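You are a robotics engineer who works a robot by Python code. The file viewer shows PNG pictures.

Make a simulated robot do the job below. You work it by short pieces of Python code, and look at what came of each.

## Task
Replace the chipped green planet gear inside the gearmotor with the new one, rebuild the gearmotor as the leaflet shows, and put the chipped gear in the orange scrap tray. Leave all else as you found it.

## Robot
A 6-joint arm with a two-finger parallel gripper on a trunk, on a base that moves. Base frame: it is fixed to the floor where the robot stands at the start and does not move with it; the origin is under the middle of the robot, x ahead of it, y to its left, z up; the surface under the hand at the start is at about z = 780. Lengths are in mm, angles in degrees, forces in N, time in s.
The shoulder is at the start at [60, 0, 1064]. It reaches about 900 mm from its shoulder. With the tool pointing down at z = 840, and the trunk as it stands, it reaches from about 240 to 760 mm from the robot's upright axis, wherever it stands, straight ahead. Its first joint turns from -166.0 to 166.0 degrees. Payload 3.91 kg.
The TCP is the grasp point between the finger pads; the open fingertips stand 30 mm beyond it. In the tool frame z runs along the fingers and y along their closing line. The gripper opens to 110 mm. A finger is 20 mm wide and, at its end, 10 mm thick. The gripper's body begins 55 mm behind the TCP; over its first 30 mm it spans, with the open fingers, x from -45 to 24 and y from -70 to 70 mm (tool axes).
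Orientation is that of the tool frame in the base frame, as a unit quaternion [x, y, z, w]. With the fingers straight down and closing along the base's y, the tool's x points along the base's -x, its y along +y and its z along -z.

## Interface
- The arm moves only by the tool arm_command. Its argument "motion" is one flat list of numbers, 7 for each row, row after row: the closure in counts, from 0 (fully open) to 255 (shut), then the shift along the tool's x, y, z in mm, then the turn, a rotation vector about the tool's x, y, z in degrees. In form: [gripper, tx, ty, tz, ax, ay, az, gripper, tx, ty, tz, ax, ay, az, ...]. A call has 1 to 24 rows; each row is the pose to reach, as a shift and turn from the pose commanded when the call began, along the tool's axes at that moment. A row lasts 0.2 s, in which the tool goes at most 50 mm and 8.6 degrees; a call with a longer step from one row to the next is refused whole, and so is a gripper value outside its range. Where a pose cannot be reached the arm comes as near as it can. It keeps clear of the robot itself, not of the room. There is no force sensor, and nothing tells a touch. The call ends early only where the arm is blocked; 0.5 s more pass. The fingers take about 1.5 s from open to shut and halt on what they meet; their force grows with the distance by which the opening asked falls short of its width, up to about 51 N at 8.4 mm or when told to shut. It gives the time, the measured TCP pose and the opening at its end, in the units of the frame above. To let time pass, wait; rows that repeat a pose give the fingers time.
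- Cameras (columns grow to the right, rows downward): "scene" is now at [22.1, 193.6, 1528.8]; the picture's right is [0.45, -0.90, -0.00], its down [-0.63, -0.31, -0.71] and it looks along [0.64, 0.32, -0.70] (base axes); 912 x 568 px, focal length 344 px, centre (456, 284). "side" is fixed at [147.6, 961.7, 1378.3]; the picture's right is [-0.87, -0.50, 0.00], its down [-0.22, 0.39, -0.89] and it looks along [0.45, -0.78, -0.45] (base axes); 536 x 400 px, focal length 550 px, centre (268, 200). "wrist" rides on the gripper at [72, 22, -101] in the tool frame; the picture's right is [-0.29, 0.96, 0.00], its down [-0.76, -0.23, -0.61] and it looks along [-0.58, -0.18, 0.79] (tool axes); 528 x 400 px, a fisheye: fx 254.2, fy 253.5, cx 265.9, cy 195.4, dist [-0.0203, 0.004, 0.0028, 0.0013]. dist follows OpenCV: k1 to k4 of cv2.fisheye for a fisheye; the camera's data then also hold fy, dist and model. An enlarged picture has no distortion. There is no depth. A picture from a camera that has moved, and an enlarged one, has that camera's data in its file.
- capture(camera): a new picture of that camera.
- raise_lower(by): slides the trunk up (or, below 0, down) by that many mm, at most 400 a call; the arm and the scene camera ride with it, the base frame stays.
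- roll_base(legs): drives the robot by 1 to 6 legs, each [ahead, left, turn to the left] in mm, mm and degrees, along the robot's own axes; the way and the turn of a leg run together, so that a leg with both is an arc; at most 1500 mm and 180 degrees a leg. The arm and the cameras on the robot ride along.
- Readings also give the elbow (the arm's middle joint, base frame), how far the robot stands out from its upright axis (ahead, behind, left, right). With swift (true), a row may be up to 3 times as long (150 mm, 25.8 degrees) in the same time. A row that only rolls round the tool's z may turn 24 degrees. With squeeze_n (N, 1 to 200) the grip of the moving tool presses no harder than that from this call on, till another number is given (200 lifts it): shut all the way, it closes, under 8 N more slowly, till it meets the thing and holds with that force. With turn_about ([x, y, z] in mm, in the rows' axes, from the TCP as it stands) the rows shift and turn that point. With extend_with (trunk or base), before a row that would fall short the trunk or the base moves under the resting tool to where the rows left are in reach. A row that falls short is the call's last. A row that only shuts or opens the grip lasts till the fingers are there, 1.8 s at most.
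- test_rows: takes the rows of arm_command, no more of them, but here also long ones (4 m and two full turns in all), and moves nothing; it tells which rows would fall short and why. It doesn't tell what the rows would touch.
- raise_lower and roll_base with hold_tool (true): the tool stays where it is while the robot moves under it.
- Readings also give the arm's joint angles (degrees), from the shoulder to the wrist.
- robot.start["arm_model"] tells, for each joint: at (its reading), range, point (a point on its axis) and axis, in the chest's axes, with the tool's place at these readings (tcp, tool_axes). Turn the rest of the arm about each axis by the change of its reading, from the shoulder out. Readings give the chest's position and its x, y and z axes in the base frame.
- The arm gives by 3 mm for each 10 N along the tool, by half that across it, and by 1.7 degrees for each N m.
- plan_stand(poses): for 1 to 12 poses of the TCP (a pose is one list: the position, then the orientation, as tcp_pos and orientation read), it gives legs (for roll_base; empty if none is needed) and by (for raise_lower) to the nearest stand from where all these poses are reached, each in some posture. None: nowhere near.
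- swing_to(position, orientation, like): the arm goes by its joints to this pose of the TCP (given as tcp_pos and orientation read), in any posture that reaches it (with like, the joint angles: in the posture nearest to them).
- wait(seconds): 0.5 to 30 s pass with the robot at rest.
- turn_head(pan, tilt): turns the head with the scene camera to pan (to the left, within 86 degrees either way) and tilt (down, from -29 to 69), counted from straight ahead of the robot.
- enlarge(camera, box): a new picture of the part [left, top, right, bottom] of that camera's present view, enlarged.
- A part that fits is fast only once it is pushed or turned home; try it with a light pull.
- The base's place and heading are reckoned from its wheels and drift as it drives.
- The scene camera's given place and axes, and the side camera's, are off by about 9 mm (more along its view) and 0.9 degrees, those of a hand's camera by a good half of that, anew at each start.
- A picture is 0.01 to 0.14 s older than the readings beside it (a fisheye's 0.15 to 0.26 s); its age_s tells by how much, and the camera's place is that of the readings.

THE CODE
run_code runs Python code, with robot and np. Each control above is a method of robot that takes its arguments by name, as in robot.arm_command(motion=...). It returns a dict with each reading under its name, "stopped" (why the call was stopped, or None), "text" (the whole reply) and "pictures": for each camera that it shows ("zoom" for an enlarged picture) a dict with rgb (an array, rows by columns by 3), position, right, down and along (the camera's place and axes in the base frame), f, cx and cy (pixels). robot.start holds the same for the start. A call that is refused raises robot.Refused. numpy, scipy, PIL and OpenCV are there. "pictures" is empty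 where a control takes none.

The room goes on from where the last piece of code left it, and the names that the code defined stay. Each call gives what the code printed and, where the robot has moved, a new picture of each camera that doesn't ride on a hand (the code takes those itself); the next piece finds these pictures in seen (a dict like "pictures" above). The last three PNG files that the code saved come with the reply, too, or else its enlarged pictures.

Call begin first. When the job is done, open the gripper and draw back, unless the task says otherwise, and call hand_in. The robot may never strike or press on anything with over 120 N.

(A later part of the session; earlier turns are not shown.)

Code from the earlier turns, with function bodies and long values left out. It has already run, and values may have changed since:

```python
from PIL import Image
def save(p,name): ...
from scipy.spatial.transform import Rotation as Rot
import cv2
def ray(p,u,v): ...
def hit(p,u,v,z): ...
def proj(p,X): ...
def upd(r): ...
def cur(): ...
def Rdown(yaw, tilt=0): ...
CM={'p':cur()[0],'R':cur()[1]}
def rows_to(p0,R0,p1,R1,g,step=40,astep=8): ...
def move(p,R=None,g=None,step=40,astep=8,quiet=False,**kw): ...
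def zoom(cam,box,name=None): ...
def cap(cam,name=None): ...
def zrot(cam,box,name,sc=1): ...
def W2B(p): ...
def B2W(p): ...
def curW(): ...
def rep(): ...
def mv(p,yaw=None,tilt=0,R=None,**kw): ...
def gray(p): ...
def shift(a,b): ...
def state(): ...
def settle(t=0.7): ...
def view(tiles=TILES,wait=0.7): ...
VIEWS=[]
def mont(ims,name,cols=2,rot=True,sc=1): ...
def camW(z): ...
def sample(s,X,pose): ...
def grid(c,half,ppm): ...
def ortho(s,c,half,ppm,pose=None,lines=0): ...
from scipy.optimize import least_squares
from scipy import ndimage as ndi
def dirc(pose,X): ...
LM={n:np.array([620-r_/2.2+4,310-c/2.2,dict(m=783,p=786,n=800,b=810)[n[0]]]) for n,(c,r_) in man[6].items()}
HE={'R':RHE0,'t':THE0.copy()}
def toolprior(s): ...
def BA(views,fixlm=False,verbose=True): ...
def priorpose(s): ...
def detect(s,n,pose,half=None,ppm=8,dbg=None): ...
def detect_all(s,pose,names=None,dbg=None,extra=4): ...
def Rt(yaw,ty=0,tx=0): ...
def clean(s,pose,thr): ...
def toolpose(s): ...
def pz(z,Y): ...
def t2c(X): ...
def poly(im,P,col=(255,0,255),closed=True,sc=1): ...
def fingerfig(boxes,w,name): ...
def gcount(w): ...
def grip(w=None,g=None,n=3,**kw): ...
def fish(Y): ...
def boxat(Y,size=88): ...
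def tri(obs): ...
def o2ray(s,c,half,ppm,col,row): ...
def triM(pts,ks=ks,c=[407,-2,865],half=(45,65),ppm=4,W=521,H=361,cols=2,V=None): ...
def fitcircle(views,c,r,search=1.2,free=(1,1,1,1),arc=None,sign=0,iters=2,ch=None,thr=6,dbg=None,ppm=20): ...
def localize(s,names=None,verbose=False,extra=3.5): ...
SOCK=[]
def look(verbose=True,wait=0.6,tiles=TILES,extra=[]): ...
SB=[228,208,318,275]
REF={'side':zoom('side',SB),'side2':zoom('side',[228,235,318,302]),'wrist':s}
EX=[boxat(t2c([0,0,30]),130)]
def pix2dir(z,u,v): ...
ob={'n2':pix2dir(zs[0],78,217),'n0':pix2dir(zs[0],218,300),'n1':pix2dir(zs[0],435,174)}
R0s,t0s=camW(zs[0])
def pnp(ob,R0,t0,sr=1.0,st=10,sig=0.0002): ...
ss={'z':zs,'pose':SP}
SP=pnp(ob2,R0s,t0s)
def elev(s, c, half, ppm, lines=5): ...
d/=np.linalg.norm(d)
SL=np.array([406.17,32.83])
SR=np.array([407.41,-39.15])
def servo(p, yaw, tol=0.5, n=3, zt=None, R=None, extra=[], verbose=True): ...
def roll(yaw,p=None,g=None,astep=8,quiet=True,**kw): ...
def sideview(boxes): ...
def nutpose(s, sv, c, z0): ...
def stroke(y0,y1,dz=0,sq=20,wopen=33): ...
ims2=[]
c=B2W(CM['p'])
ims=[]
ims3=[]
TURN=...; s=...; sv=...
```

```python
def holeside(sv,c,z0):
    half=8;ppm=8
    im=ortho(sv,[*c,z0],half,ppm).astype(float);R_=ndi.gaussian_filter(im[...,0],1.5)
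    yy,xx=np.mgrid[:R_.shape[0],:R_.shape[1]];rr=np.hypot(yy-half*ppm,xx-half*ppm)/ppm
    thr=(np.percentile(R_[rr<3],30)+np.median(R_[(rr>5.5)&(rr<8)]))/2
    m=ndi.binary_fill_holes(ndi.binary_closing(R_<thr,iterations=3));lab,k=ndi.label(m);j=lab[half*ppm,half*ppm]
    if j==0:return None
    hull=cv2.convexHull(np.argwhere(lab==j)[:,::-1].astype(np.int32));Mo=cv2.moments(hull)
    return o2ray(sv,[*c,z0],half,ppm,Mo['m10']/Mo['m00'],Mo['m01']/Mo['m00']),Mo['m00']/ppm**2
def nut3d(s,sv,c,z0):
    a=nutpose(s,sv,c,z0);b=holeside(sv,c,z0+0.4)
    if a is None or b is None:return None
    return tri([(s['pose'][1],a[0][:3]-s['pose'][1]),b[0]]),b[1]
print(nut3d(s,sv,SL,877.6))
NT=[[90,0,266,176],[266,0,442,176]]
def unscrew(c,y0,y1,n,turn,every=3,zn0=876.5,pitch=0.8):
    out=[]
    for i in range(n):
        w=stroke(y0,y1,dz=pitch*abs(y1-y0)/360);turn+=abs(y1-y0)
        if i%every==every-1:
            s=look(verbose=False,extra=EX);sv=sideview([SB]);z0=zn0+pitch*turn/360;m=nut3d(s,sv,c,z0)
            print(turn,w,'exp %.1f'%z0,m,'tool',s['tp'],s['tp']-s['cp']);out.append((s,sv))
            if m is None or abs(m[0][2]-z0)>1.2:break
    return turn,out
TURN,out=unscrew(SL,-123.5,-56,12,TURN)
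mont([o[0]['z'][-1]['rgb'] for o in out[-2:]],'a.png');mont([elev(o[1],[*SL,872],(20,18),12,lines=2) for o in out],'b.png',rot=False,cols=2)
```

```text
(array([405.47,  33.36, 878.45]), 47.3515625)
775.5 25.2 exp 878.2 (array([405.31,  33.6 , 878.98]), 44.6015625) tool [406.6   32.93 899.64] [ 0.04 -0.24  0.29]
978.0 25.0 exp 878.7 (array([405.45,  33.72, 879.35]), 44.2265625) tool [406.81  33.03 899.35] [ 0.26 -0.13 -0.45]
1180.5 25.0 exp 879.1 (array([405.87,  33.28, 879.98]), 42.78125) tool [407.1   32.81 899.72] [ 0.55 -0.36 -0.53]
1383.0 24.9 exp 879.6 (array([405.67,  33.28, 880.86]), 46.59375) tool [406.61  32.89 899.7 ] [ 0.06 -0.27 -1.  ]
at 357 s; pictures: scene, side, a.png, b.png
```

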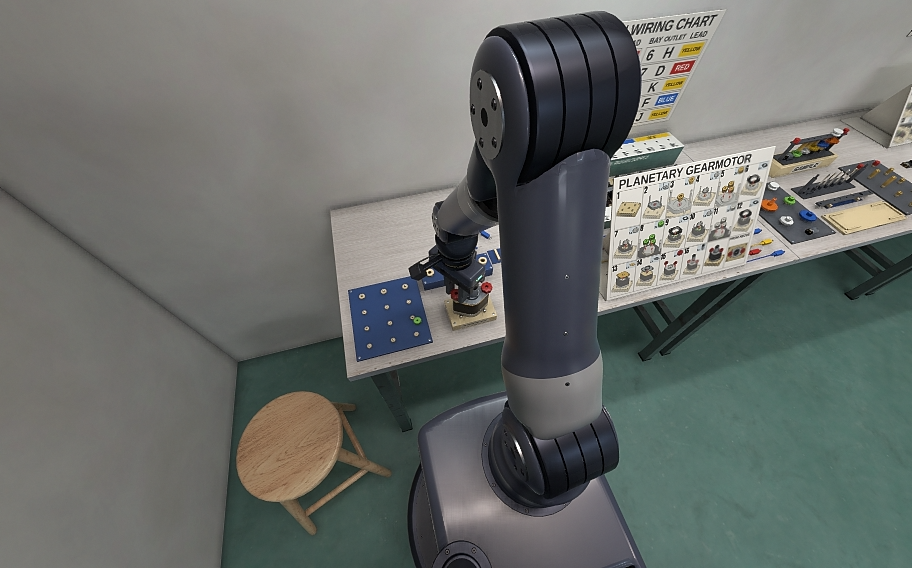

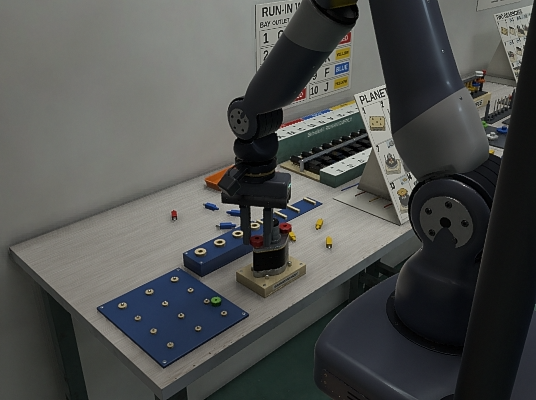

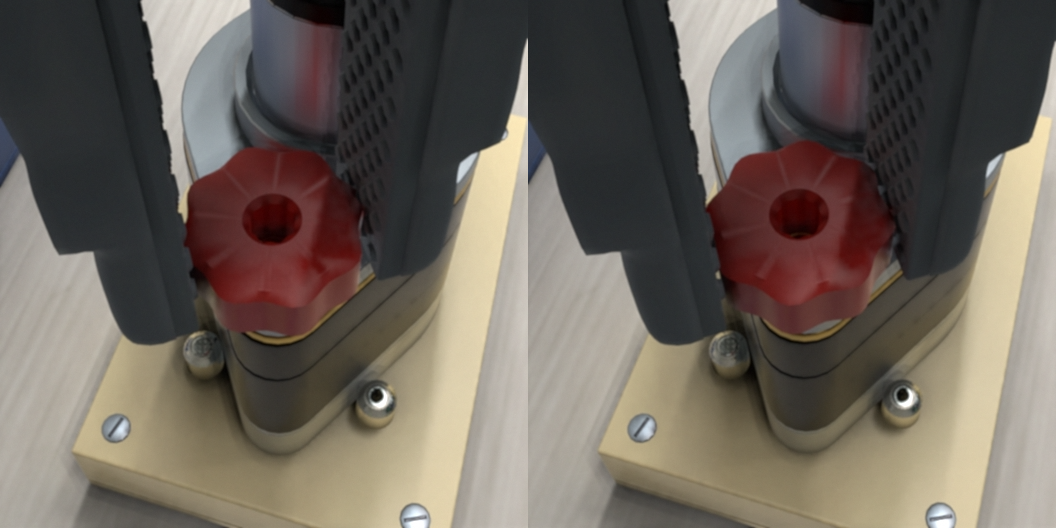

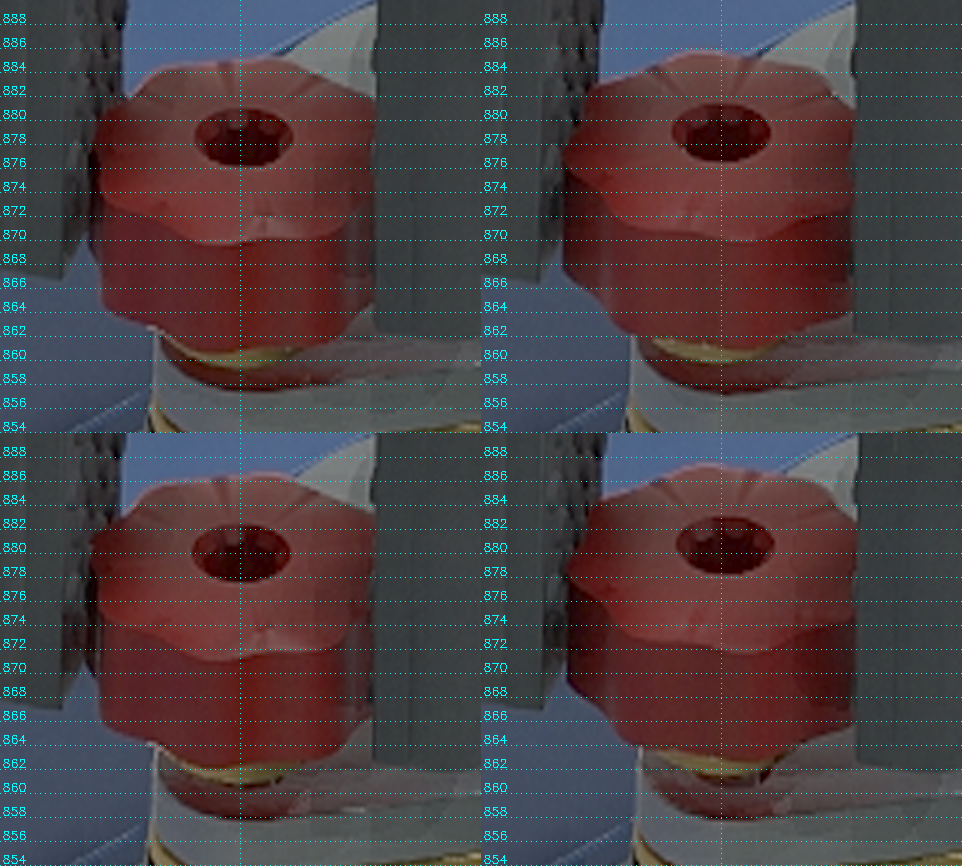

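```python
def roishift(a,b,roi):
    x0,y0,x1,y1=roi;A=gray(a);B=gray(b)
    T=A[y0:y1,x0:x1];m=25;S=B[max(0,y0-m):y1+m,max(0,x0-m):x1+m]
    r_=cv2.matchTemplate(S,T,cv2.TM_CCOEFF_NORMED);_,mx,_,loc=cv2.minMaxLoc(r_)
    return np.array([loc[0]+max(0,x0-m)-x0,loc[1]+max(0,y0-m)-y0]),round(mx,2)
def pulltest(lift=2.2):
    settle(0.5);a=zoom('wrist',EX[0]);c=B2W(CM['p'])
    mv(c+[0,0,lift],step=1.2,quiet=True);settle(0.5);b=zoom('wrist',EX[0])
    sh=roishift(a,b,(170,100,290,170));sn=roishift(a,b,(210,260,300,350))
    free=abs(sh[0][1]-sn[0][1])>=4
    if not free:mv(c,step=1.2,quiet=True)
    return free,sh,sn,a,b
def unscrew2(c,y0,y1,n,turn,zn0=877.0):
    for i in range(n):
        w=stroke(y0,y1,dz=abs(y1-y0)/360);turn+=abs(y1-y0)
        free,sh,sn,a,b=pulltest();print(turn,w,free,sh,sn)
        if free or w<22:break
    return turn,free,a,b
mv(B2W(CM['p'])+[0,0,0.3],quiet=True)
free,sh,sn,a,b=pulltest();print(free,sh,sn)
if not free:TURN,free,a,b=unscrew2(SL,-123.5,-56,10,TURN)
s=look(extra=EX);sv=sideview([SB]);print(nut3d(s,sv,SL,877+TURN/360+2*free))
mont([a['rgb'],b['rgb']],'a.png');Image.fromarray(elev(sv,[*SL,872],(20,20),12,lines=2)).save('b.png')
```

```text
False (array([ 1, -1]), 0.98) (array([0, 0]), 1.0)
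1450.5 24.9 True (array([ 0, -4]), 0.98) (array([0, 0]), 1.0)
true [406.38  32.2  902.27] -cmd [-0.17 -0.96 -1.12] rot [-0.    0.18  0.06] w 24.9 nlm 8 maxres 0.10
(array([405.27,  32.52, 882.64]), 47.6171875)
at 371 s; pictures: scene, side, a.png, b.png
```

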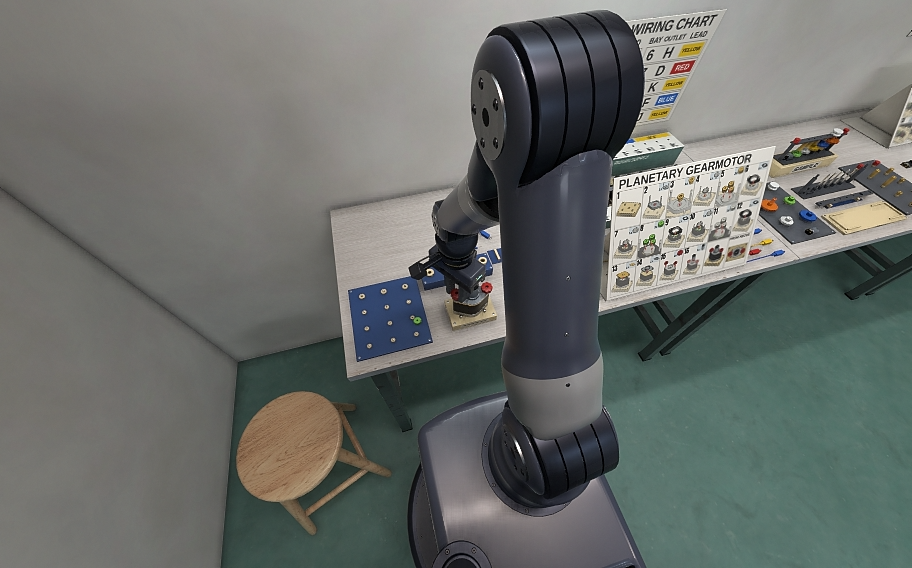

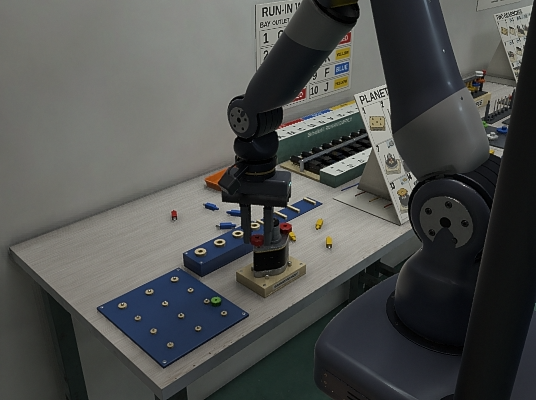

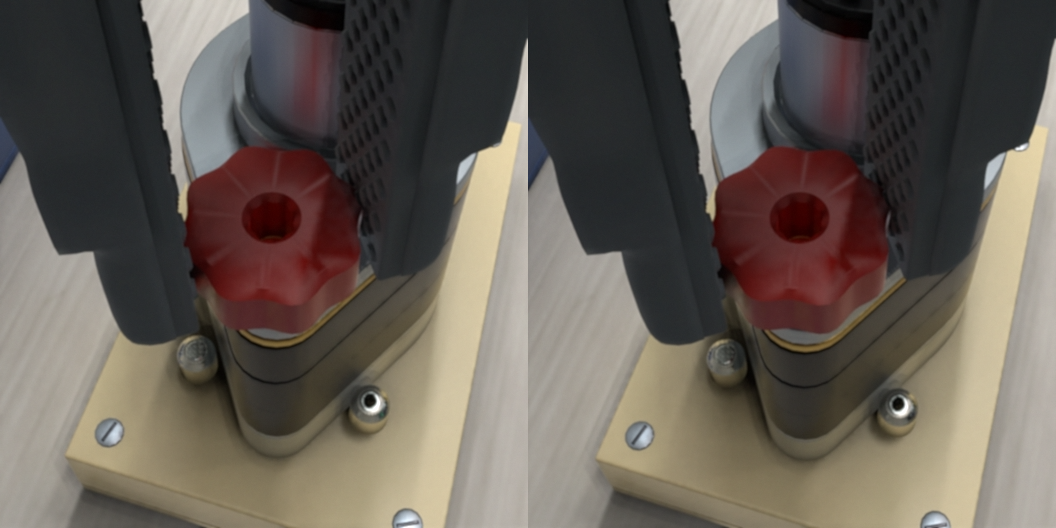

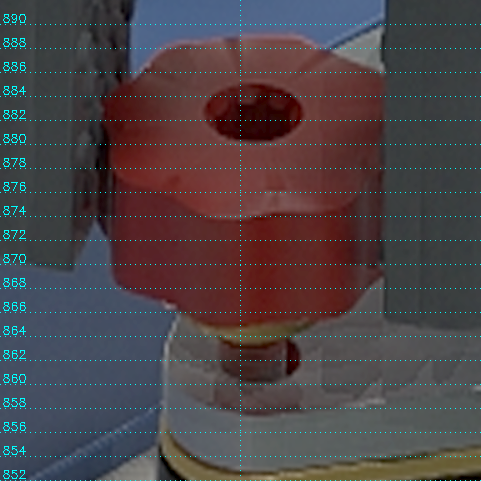

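```python
c=B2W(CM['p']);mv(c+[0,0,3],step=1.5,quiet=True);s=look(extra=EX);sv=sideview([SB]);print(nut3d(s,sv,SL,885.5))
im1=elev(sv,[*SL,872],(20,20),12,lines=2)
mv(c+[0,0,14],step=3,quiet=True);s=look(extra=EX);sv=sideview([SB]);im2=elev(sv,[*SL,872],(20,20),12,lines=2)
mont([im1,im2],'b.png',rot=False)
VM=[VIEWS[k] for k in (3,4,7,11,12,21,14,17,19)]
PEG={}
for n in ['p30','p31','p32','p20','p21','p22','p10','p11','p12','p00','p01','p02']:
    big=n[1]=='3'
    a=fitcircle(VM,(*LM[n][:2],791.3),7 if big else 5,sign=-1,ch=(1,0,0),thr=40,arc=lambda s:np.degrees(np.arctan2(*(LM[n][:2]-s['pose'][1][:2])[::-1]))+np.arange(-100,101,4.))
    PEG[n]=a[0];print(n,a)
a=elev(ss,[*LM['p30'][:2],793],(15,12),16,lines=2);b=elev(ss,[*LM['p10'][:2],793],(25,12),16,lines=2)
mont([a,b],'a.png',rot=False)
```

```text
true [407.12  32.12 906.21] -cmd [ 0.56 -1.04 -0.18] rot [-0.08  0.14  0.07] w 24.9 nlm 8 maxres 0.10
(array([406.05,  32.46, 886.57]), 47.390625)
true [405.7   32.05 916.73] -cmd [-0.85 -1.12 -0.66] rot [-0.05  0.07  0.06] w 24.9 nlm 7 maxres 0.07
p30 (array([517.84, 139.01, 789.78,   7.05]), 0.07733609702215372, 459)
p31 (array([517.08, 193.92, 789.76,   7.07]), 0.07758443285199057, 426)
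p32 (array([516.33, 248.79, 789.8 ,   7.07]), 0.0630134691196984, 335)
p20 (array([469.87, 138.36, 789.71,   5.06]), 0.0693406065096811, 459)
p21 (array([469.15, 193.27, 789.78,   5.06]), 0.07588644571236802, 459)
p22 (array([468.41, 248.15, 789.89,   5.05]), 0.07826442864416672, 414)
p10 (array([423.93, 137.75, 789.76,   5.03]), 0.07373597254229303, 437)
p11 (array([423.22, 192.69, 789.86,   5.02]), 0.07619455876918169, 408)
p12 (array([422.48, 247.53, 789.86,   5.05]), 0.0785927340310737, 408)
p00 (array([378.03, 137.13, 789.79,   5.02]), 0.06505152519836965, 407)
p01 (array([377.31, 191.99, 789.85,   5.02]), 0.06482271723701238, 357)
p02 (array([376.56, 246.92, 789.8 ,   5.03]), 0.0594966077675978, 306)
at 374 s; pictures: scene, side, b.png, a.png
```

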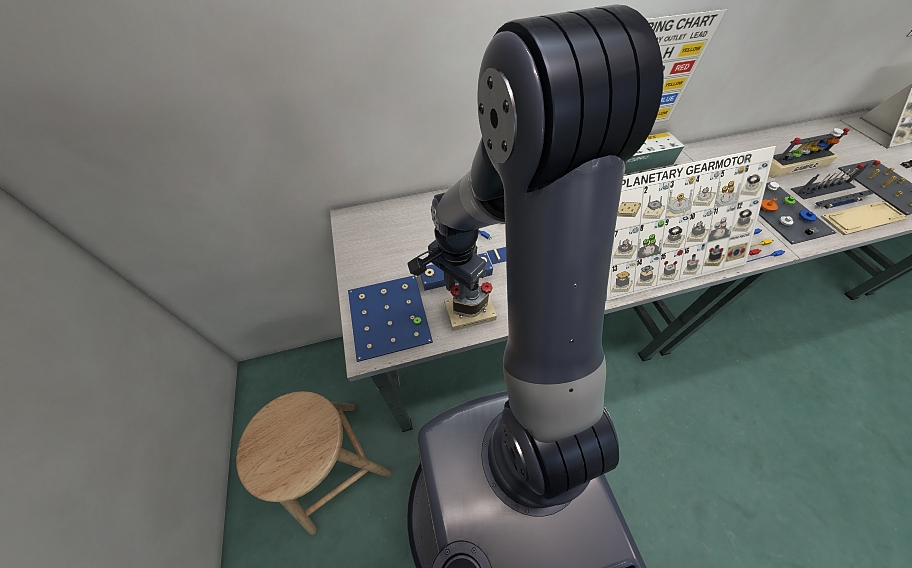

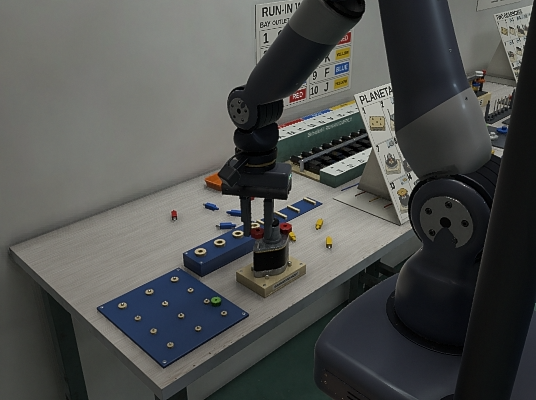

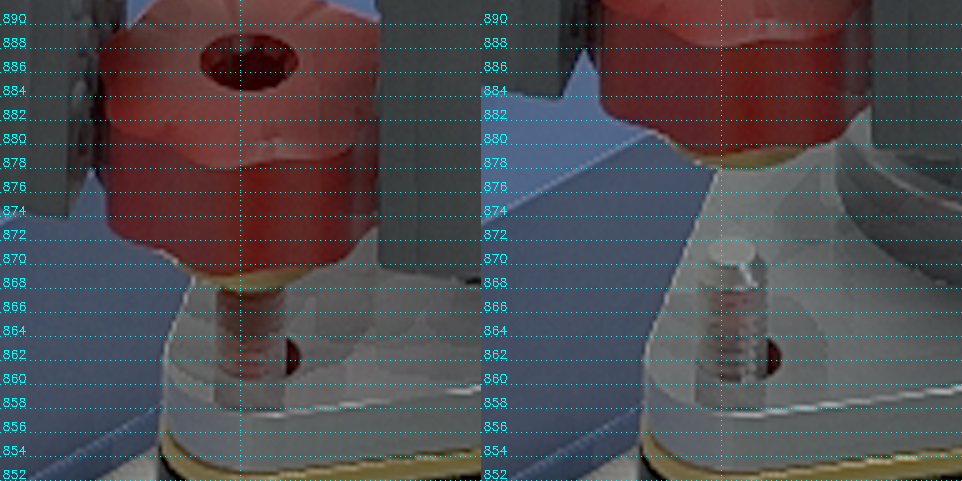

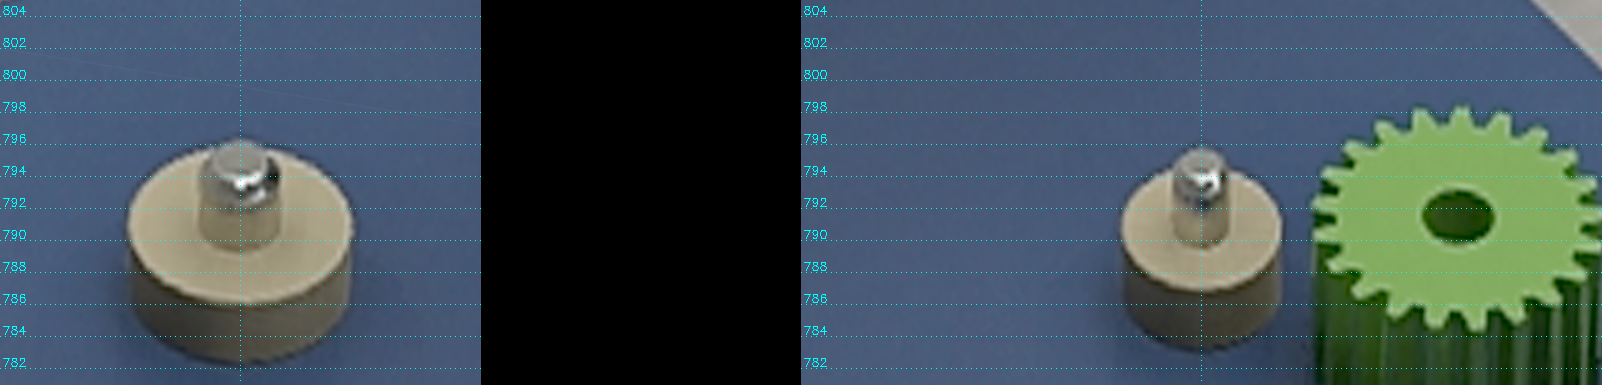

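```python
for n in PEG:LM[n]=np.array([*PEG[n][:2],789.7])
TG={};obS={}
def addc(name,X,r,**kw):
    a=fitcircle([ss],X,r,free=(1,1,0,0),iters=3,**kw);TG[name]=np.array(X,float);obS[name]=dirc(ss['pose'],a[0][:3]);return a
for n in PEG:
    addc(n,[*PEG[n][:2],789.8],PEG[n][3],search=2.2,sign=-1,ch=(1,0,0),thr=8)
for i,c in enumerate(SOCK[:3]):addc('s%d'%i,c,11.05,search=2,sign=-1,ch=(1,0,0),thr=8)
addc('boss',[406.8,-3.15,901.74],3.4,search=1.8,sign=-1,thr=8)
for n in ['n0','n1','n2']:TG[n]=LM[n];obS[n]=ob[n]
def pnp2(ob,T,R0,t0,sr=1.0,st=10,sig=0.0002):
    def mk(e):return Rot.from_rotvec(e[:3],degrees=True)*R0,t0+e[3:]
    def f(e):return np.concatenate([e[:3]/sr,e[3:]/st]+[(dirc(mk(e),T[n])-o)/sig for n,o in ob.items()])
    sol=least_squares(f,np.zeros(6),loss='soft_l1');print(sol.x,{n:round(float(np.linalg.norm(dirc(mk(sol.x),T[n])-o)*1000),2) for n,o in ob.items()});return mk(sol.x)
SP=pnp2(obS,TG,R0s,t0s);ss['pose']=SP
sv=sideview([SB]);m=nut3d(s,sv,SL,896.5);print(m,s['tR'].inv().apply(m[0]-s['tp']))
a=elev(ss,[*(SL+8.5*d[:2]),840],(22,48),9,lines=5)
Image.fromarray(a).save('a.png')
```

```text
[ 0.45 -0.07  0.5  -2.32  0.93 -1.66] {'p30': 0.03, 'p31': 0.11, 'p32': 2.36, 'p20': 0.03, 'p21': 0.06, 'p22': 0.09, 'p10': 0.06, 'p11': 0.02, 'p12': 0.05, 'p00': 0.1, 'p01': 0.09, 'p02': 0.01, 's0': 0.07, 's1': 0.03, 's2': 0.11, 'boss': 0.42, 'n0': 0.09, 'n1': 0.05, 'n2': 0.2}
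(array([404.86,  32.7 , 896.84]), 48.4609375) [ 1.02 -0.31 19.89]
at 374 s; pictures: a.png
```

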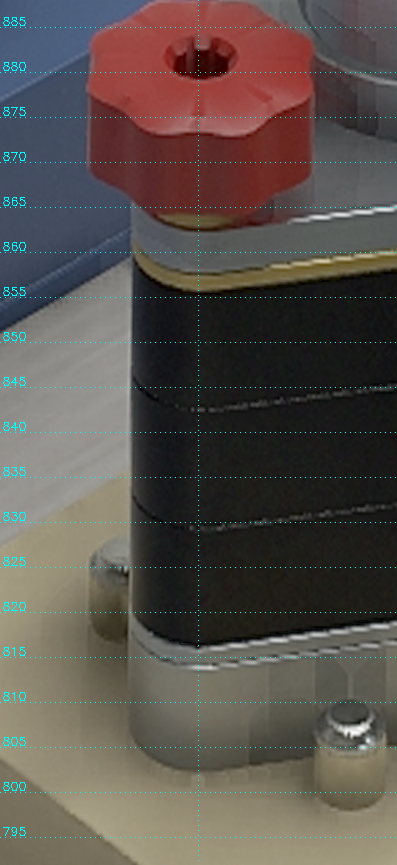

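```python
def tcp_for(xy,off,yaw):
    o=Rdown(yaw).apply([off[0],off[1],0]);return np.array(xy[:2])-o[:2]
offN=(0.85,-0.3)
c=B2W(CM['p']);mv([c[0],c[1],950],quiet=True)
t=tcp_for(PEG['p30'],offN,0)
mv([*t,950],0,quiet=True);mv([*t,850],quiet=True);mv([*t,831],step=8,quiet=True)
s=servo([*t,830.5],0,0.45,zt=0.9,n=4,extra=EX)
SBp=[150,255,240,322]
sv=sideview([SBp]);Image.fromarray(elev(sv,[*PEG['p30'][:2],800],(25,18),12,lines=2)).save('b.png')
mont([s['z'][-1]['rgb']],'a.png',cols=1)
```

```text
true [518.35 137.99 830.19] -cmd [-0.34 -1.32 -0.81] rot [ 0.27  0.11 -0.3 ] w 24.9 nlm 8 maxres 0.23
true [518.74 139.24 830.46] -cmd [-0.24 -1.19 -0.54] rot [ 0.24  0.16 -0.3 ] w 24.9 nlm 8 maxres 0.19
at 381 s; pictures: scene, side, b.png, a.png
```

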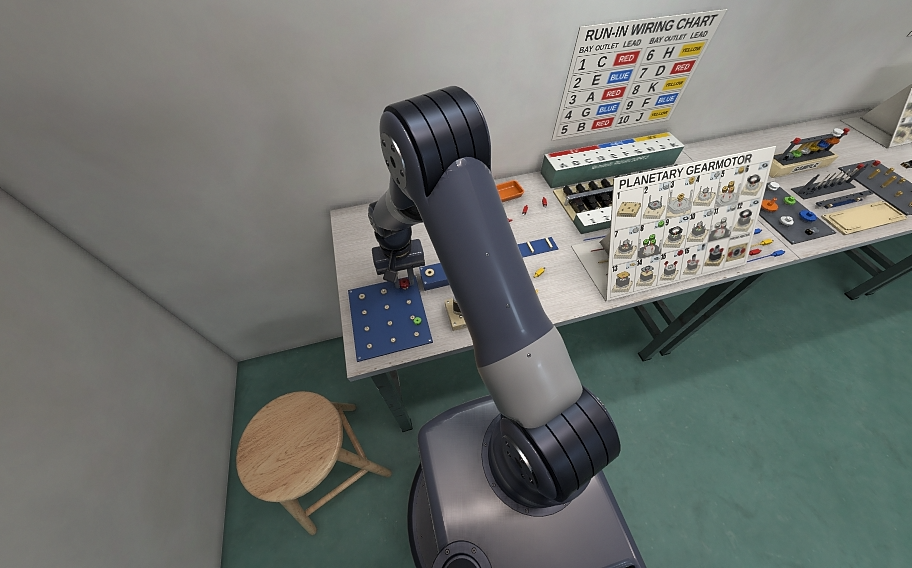

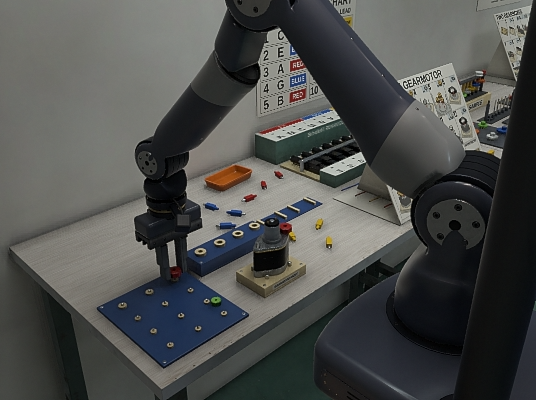

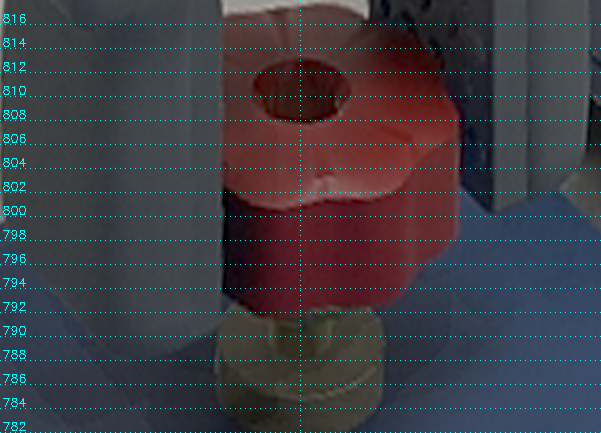

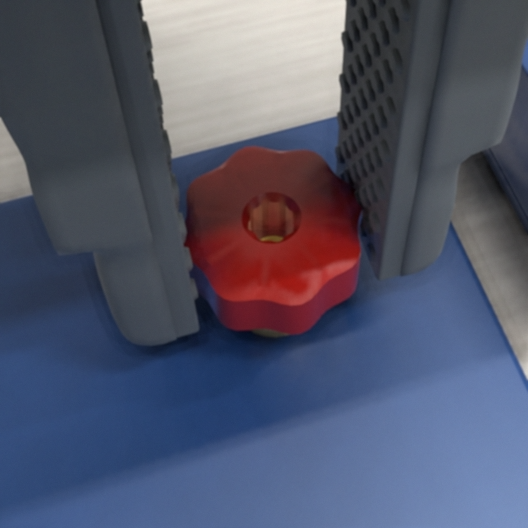

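```python
def down(z,step=1.5,**kw):
    c=B2W(CM['p']);c[2]=z;return mv(c,step=step,quiet=True,**kw)
down(824.6)
s=look(extra=EX)
sv=sideview([SBp]);i1=elev(sv,[*PEG['p30'][:2],800],(25,18),12,lines=2)
if s['tp'][2]<825.8:
    grip(33,n=1);down(850,step=10)
    s=look(extra=EX);sv=sideview([SBp]);i2=elev(sv,[*PEG['p30'][:2],800],(25,18),12,lines=2)
    mont([i1,i2],'b.png',rot=False);print(nut3d(s,sv,PEG['p30'][:2],804.6))
else:Image.fromarray(i1).save('b.png')
```

```text
true [518.86 139.92 824.82] -cmd [-0.11 -0.51  0.22] rot [ 0.27  0.11 -0.31] w 24.9 nlm 8 maxres 0.21
true [518.79 140.16 849.27] -cmd [-0.19 -0.27 -0.73] rot [0.1  0.17 0.19] w 32.8 nlm 8 maxres 0.19
(array([517.75, 139.51, 804.47]), 38.6484375)
at 385 s; pictures: scene, side, b.png
```

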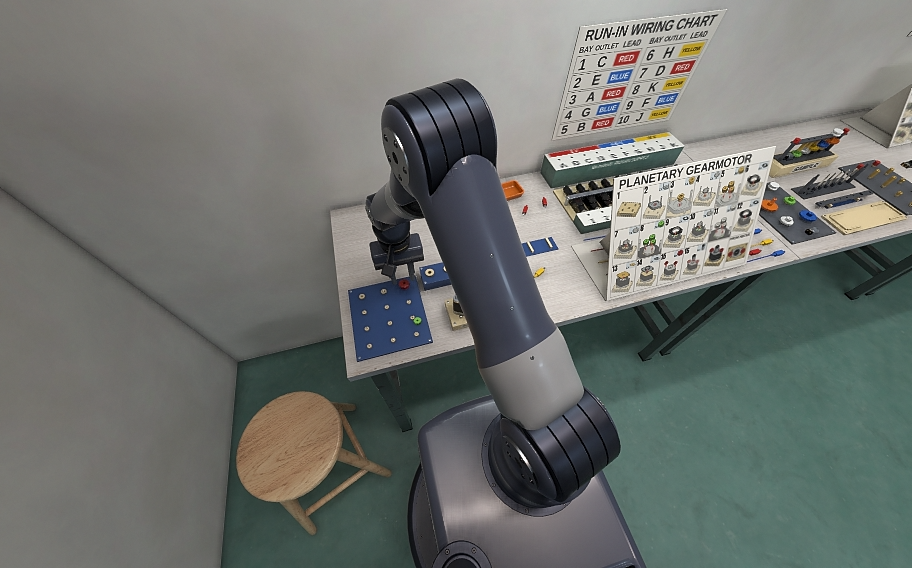

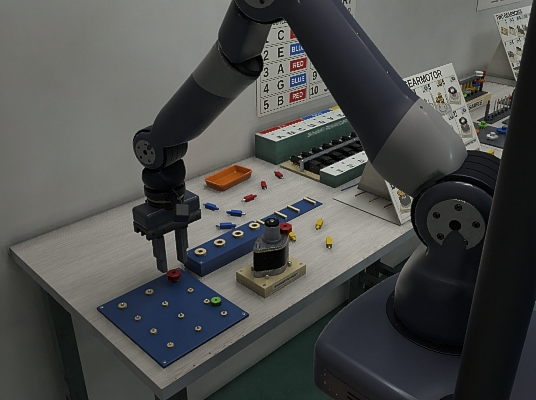

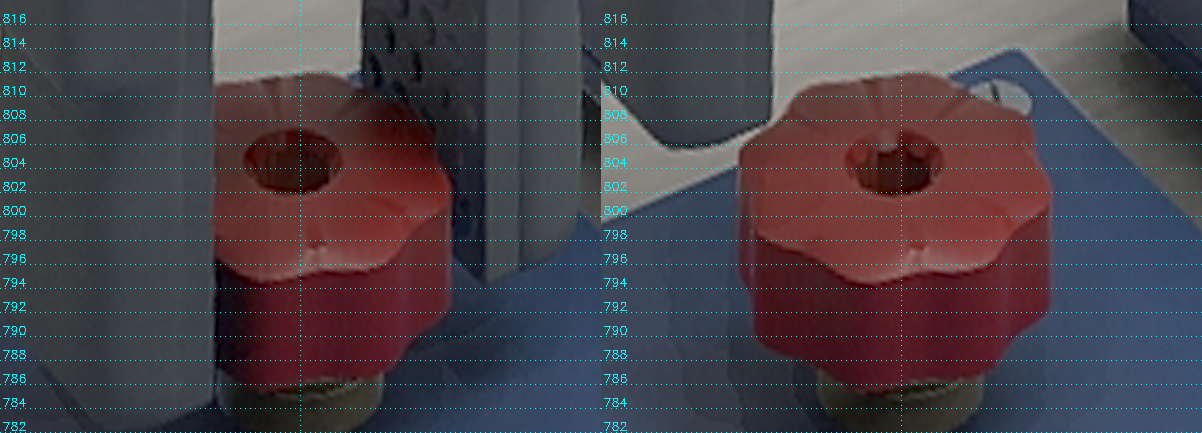

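```python
down(950,step=40)
mv([*SR,950],91,quiet=True);mv([*SR,912],91,step=20,quiet=True)
s=look(extra=EX);a=nutpose(s,None,SR,876.5);print(a)
SR=a[0][:2].copy()
s=servo([*SR,912],91,0.6,zt=2)
down(898,step=6)
s=servo([*SR,898],91,0.7,zt=0.8,n=2)
print(grip(g=255,squeeze_n=30))
s0=look(extra=EX)
roll(124,astep=3)
s=look(extra=EX);sv=sideview([SB]);print(nut3d(s,sv,SR,876.6))
mont([s0['z'][-1]['rgb'],s['z'][-1]['rgb']],'a.png')
mont([REF['side']['rgb'],sv['z'][0]['rgb']],'b.png',rot=False)
TURN=33
```

```text
true [406.72 -39.14 910.73] -cmd [-0.69  0.01 -1.27] rot [0.04 0.14 0.13] w 32.8 nlm 4 maxres 3.23
(array([408.04, -38.52, 876.5 ,   4.15]), 0.040935302698334564, 86)
true [406.76 -39.2  910.86] -cmd [-0.65 -0.05 -1.14] rot [-0.07  0.17  0.42] w 32.8 nlm 3 maxres 2.38
true [408.46 -38.13 910.34] -cmd [-0.04  0.45 -1.66] rot [-0.08  0.17  0.47] w 32.8 nlm 3 maxres 2.40
true [408.07 -39.44 897.15] -cmd [-0.43 -0.87 -0.85] rot [ 0.19  0.06 -0.06] w 32.8 nlm 3 maxres 0.12
true [408.56 -39.05 897.66] -cmd [ 0.06 -1.26 -1.07] rot [ 0.15  0.02 -0.05] w 32.8 nlm 3 maxres 0.11
24.9
true [407.95 -38.38 897.53] -cmd [-0.55 -0.6  -1.19] rot [ 0.09  0.15 -0.03] w 24.9 nlm 3 maxres 0.10
true [407.67 -38.73 897.82] -cmd [-0.82 -0.95 -0.9 ] rot [ 0.16 -0.11 -0.28] w 24.9 nlm 8 maxres 2.92
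(array([407.94, -38.4 , 876.65]), 48.7734375)
at 400 s; pictures: scene, side, a.png, b.png
```

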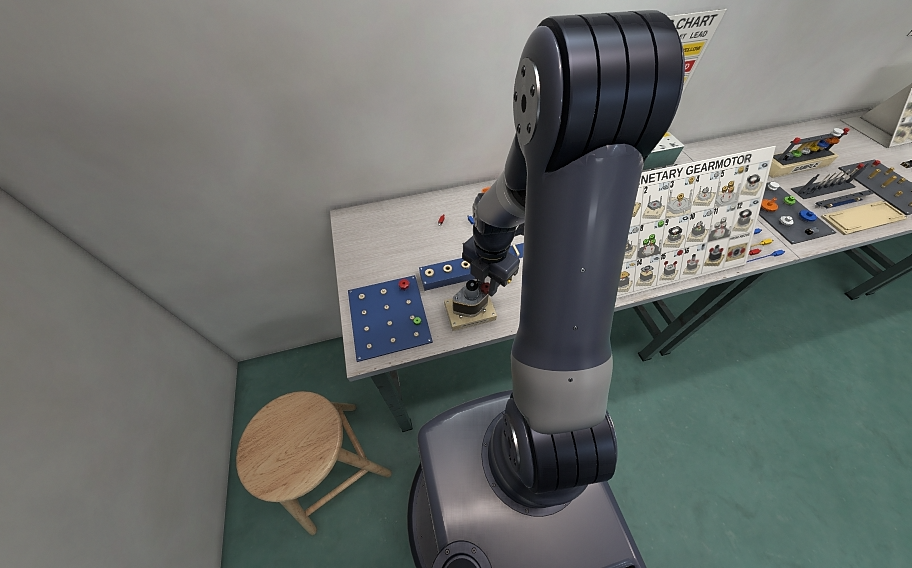

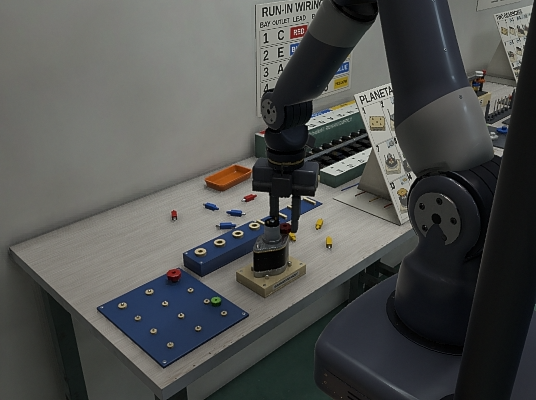

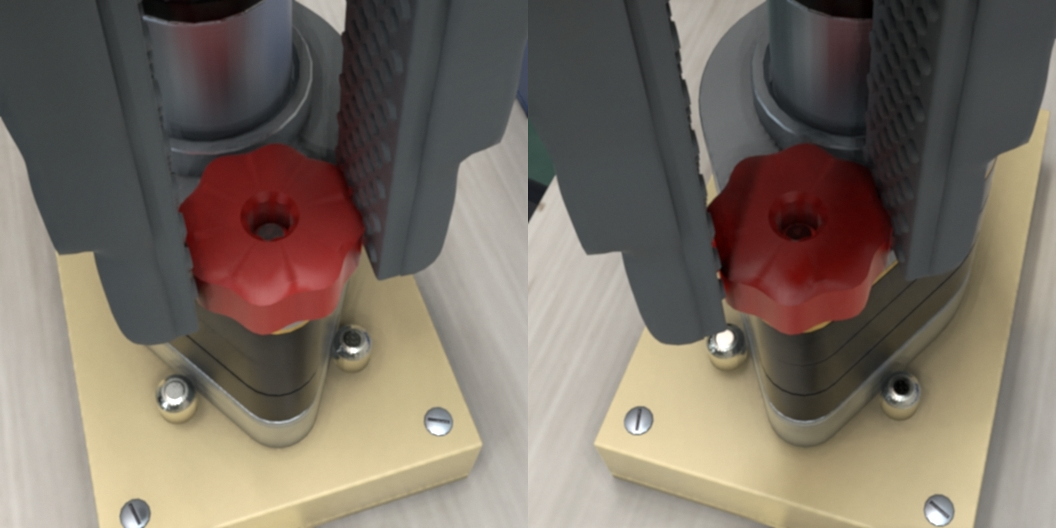

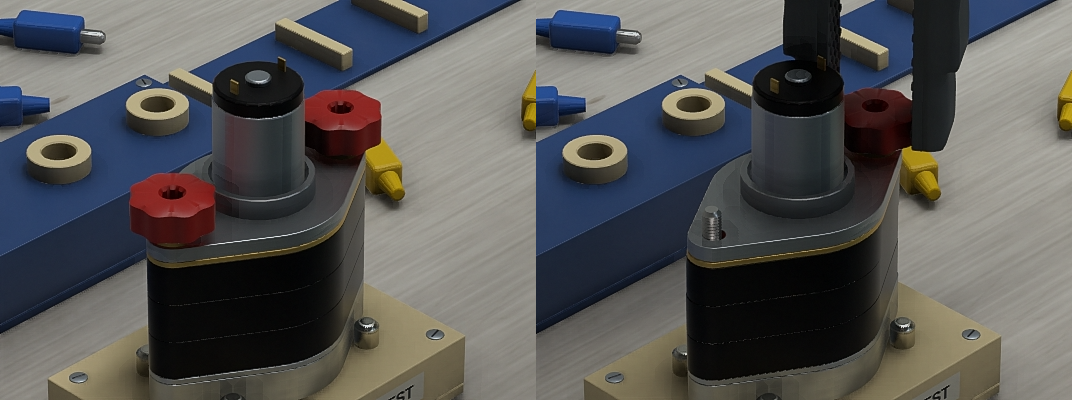

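```python
OCC={'p30'}
def localize(s,names=None,verbose=False,extra=3.5):
    R,p=toolprior(s);pose=priorpose(s)
    detect_all(s,pose,names=[n for n in LM if n not in OCC],extra=extra);clean(s,pose,16)
    def mk(e):
        Rt_=Rot.from_rotvec(e[:3],degrees=True)*R;return Rt_*HE['R'],p+e[3:]+Rt_.apply(HE['t'])
    def f(e):
        ps=mk(e);res=[e[:3]/0.06,e[3:]/0.45]
        for n,o in s['obs'].items():res.append((dirc(ps,LM[n])-o)*np.linalg.norm(LM[n]-ps[1])/(0.06 if n[0]=='n' else 0.1))
        return np.concatenate(res)
    while True:
        sol=least_squares(f,np.zeros(6),loss='soft_l1',f_scale=1.5);s['pose']=mk(sol.x)
        if not s['obs']:break
        res={n:np.linalg.norm(dirc(s['pose'],LM[n])-o)*np.linalg.norm(LM[n]-s['pose'][1]) for n,o in s['obs'].items()}
        n=max(res,key=res.get)
        if res[n]<0.45:break
        del s['obs'][n]
    return s
mv(B2W(CM['p'])+[0,0,-0.4],quiet=True)
TURN,out=unscrew(SR,56.5,124,18,TURN,zn0=876.6,pitch=1.0)
mont([o[0]['z'][-1]['rgb'] for o in out[-2:]],'a.png');mont([elev(o[1],[*SR,872],(20,18),12,lines=2) for o in out[-2:]],'b.png',rot=False,cols=2)
```

```text
235.5 25.1 exp 877.3 (array([408.22, -38.92, 877.26]), 46.1953125) tool [407.58 -38.68 897.65] [-0.91 -0.9  -1.24]
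438.0 25.0 exp 877.8 (array([407.83, -38.99, 877.67]), 46.390625) tool [406.91 -38.26 898.15] [-1.59 -0.48 -1.29]
640.5 24.8 exp 878.4 (array([407.89, -38.82, 878.27]), 47.625) tool [407.63 -39.14 898.82] [-0.87 -1.35 -1.19]
843.0 24.8 exp 878.9 (array([408.12, -38.49, 878.95]), 46.421875) tool [407.7  -38.44 899.76] [-0.8  -0.66 -0.81]
1045.5 25.0 exp 879.5 (array([407.94, -39.12, 879.34]), 47.3984375) tool [407.08 -38.6  900.6 ] [-1.42 -0.81 -0.53]
1248.0 25.5 exp 880.1 (array([407.77, -38.92, 879.87]), 47.578125) tool [407.21 -38.96 900.84] [-1.28 -1.18 -0.85]
at 504 s; pictures: scene, side, a.png, b.png
```

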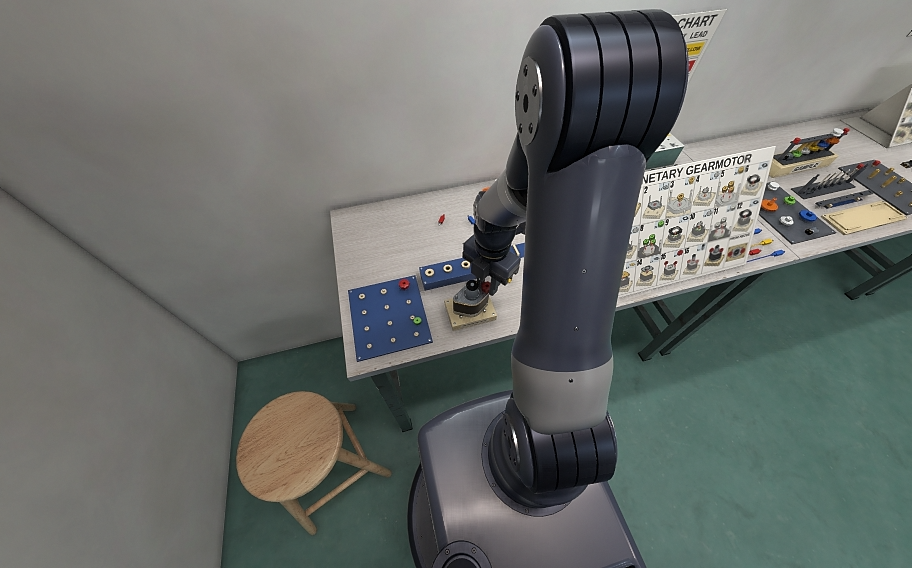

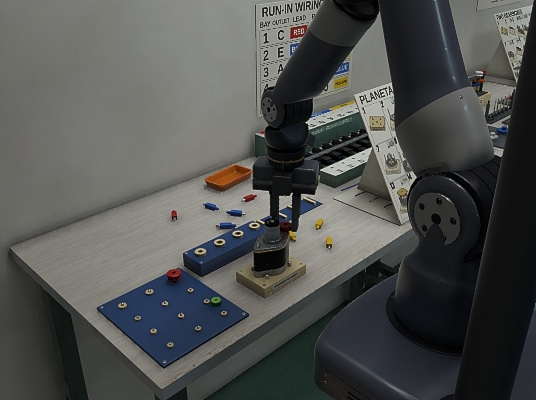

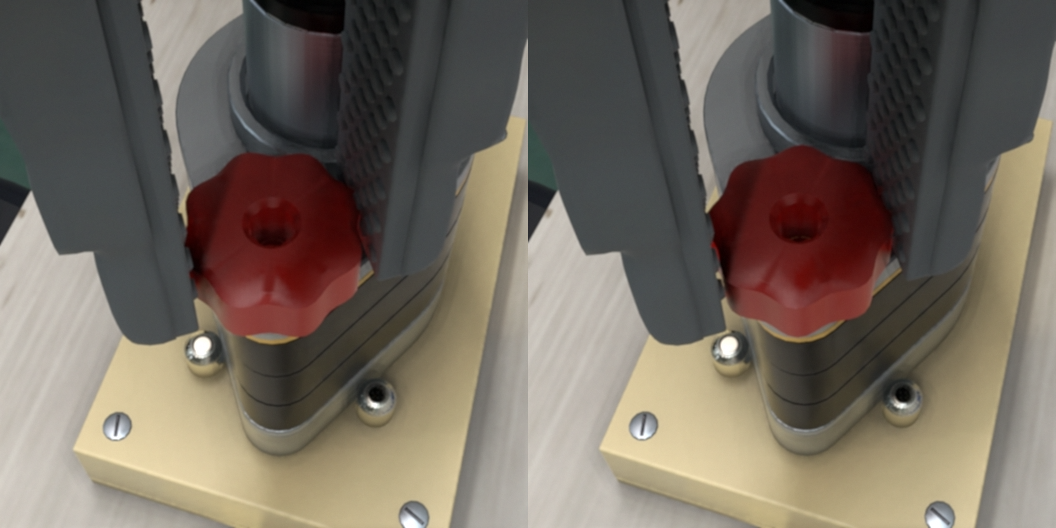

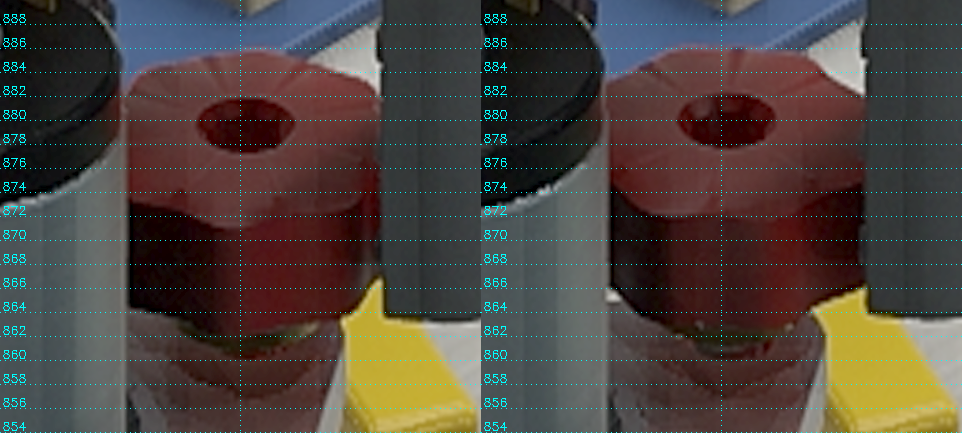

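```python
for i in range(2):w=stroke(56.5,124,dz=0.19);TURN+=67.5
TURN,free,a,b=unscrew2(SR,56.5,124,4,TURN)
s=look(extra=EX);sv=sideview([SB]);print(nut3d(s,sv,SR,876.6+TURN/360+1.5*free))
mont([a['rgb'],b['rgb']],'a.png');Image.fromarray(elev(sv,[*SR,872],(20,20),12,lines=2)).save('b.png')
```

```text
1450.5 24.8 True (array([ 1, -4]), 0.99) (array([0, 0]), 0.98)
true [408.   -38.02 904.53] -cmd [-0.5  -0.24  0.06] rot [ 0.01  0.06 -0.07] w 24.8 nlm 7 maxres 0.38
(array([408.64, -38.46, 882.62]), 46.0234375)
at 524 s; pictures: scene, side, a.png, b.png
```

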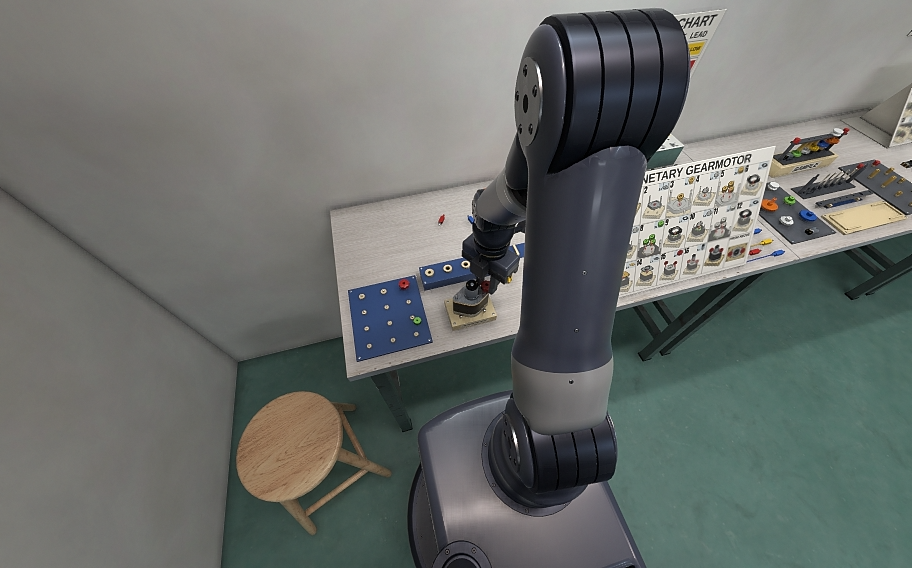

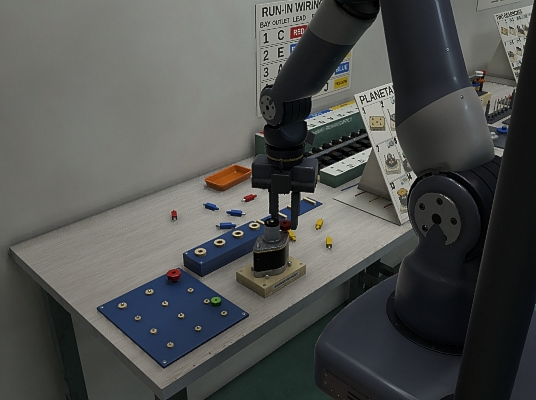

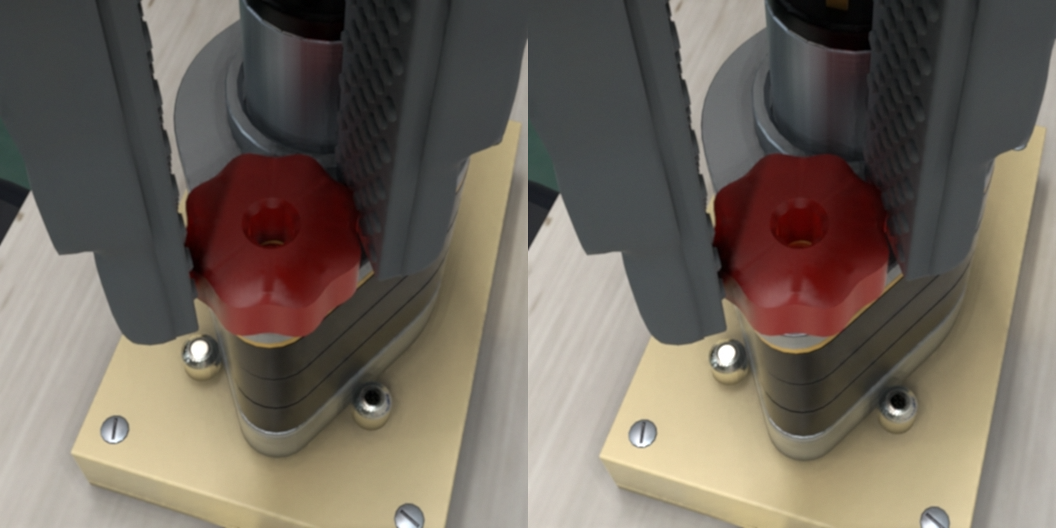

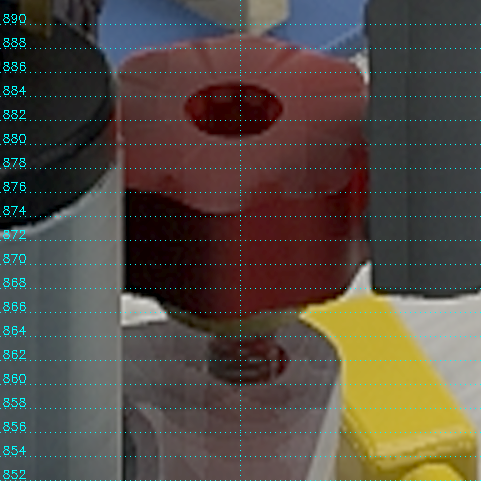

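```python
down(908,step=1.5);down(918,step=3)
s=look(extra=EX);sv=sideview([SB]);m=nut3d(s,sv,s['tp'][:2]+[0.6,-0.4],s['tp'][2]-21.9);o=s['tR'].inv().apply(m[0]-s['tp']);print(m,o)
mont([s['z'][-1]['rgb']],'a.png',cols=1)
down(950,step=30)
t=tcp_for(PEG['p31'],o,0);zf=789.8+14.7+o[2]
OCC.add('p31')
mv([*t,950],0,quiet=True);mv([*t,850],quiet=True);mv([*t,zf+6.5],step=8,quiet=True)
s=servo([*t,zf+6],0,0.45,zt=0.9,n=4,extra=EX)
down(s['cp'][2]-6.2)
s=look(extra=EX);SBq=[105,262,195,329]
sv=sideview([SBq]);i1=elev(sv,[*PEG['p31'][:2],800],(25,18),12,lines=2);print(zf)
if s['tp'][2]<zf+1.1:
    grip(33,n=1);down(850,step=10)
    s=look(extra=EX);sv=sideview([SBq]);i2=elev(sv,[*PEG['p31'][:2],800],(25,18),12,lines=2)
    mont([i1,i2],'b.png',rot=False);print(nut3d(s,sv,PEG['p31'][:2],804.6))
else:Image.fromarray(i1).save('b.png')
```

```text
true [408.15 -37.73 918.21] -cmd [-0.35  0.05  0.21] rot [ 0.07 -0.03 -0.06] w 24.8 nlm 9 maxres 0.33
(array([408.97, -38.07, 896.39]), 48.3515625) [ 0.76 -0.47 21.83]
true [517.28 194.08 832.83] -cmd [-0.56 -0.31  0.01] rot [0.08 0.2  0.11] w 24.8 nlm 7 maxres 0.15
true [517.34 194.05 832.89] -cmd [-0.98 -0.6   0.07] rot [0.14 0.23 0.1 ] w 24.8 nlm 8 maxres 0.14
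true [517.84 193.91 832.16] -cmd [-0.91 -1.03 -0.18] rot [0.13 0.2  0.11] w 24.8 nlm 7 maxres 0.23
true [518.6  194.66 831.08] -cmd [-0.14 -0.69 -1.26] rot [0.12 0.26 0.12] w 24.8 nlm 7 maxres 0.13
true [518.02 194.71 833.14] -cmd [-0.08 -0.4  -0.26] rot [0.17 0.25 0.11] w 24.8 nlm 8 maxres 0.19
true [517.69 194.51 827.72] -cmd [-0.4  -0.6   0.52] rot [0.15 0.25 0.11] w 24.8 nlm 7 maxres 0.13
826.3251239192637
at 541 s; pictures: scene, side, a.png, b.png
```

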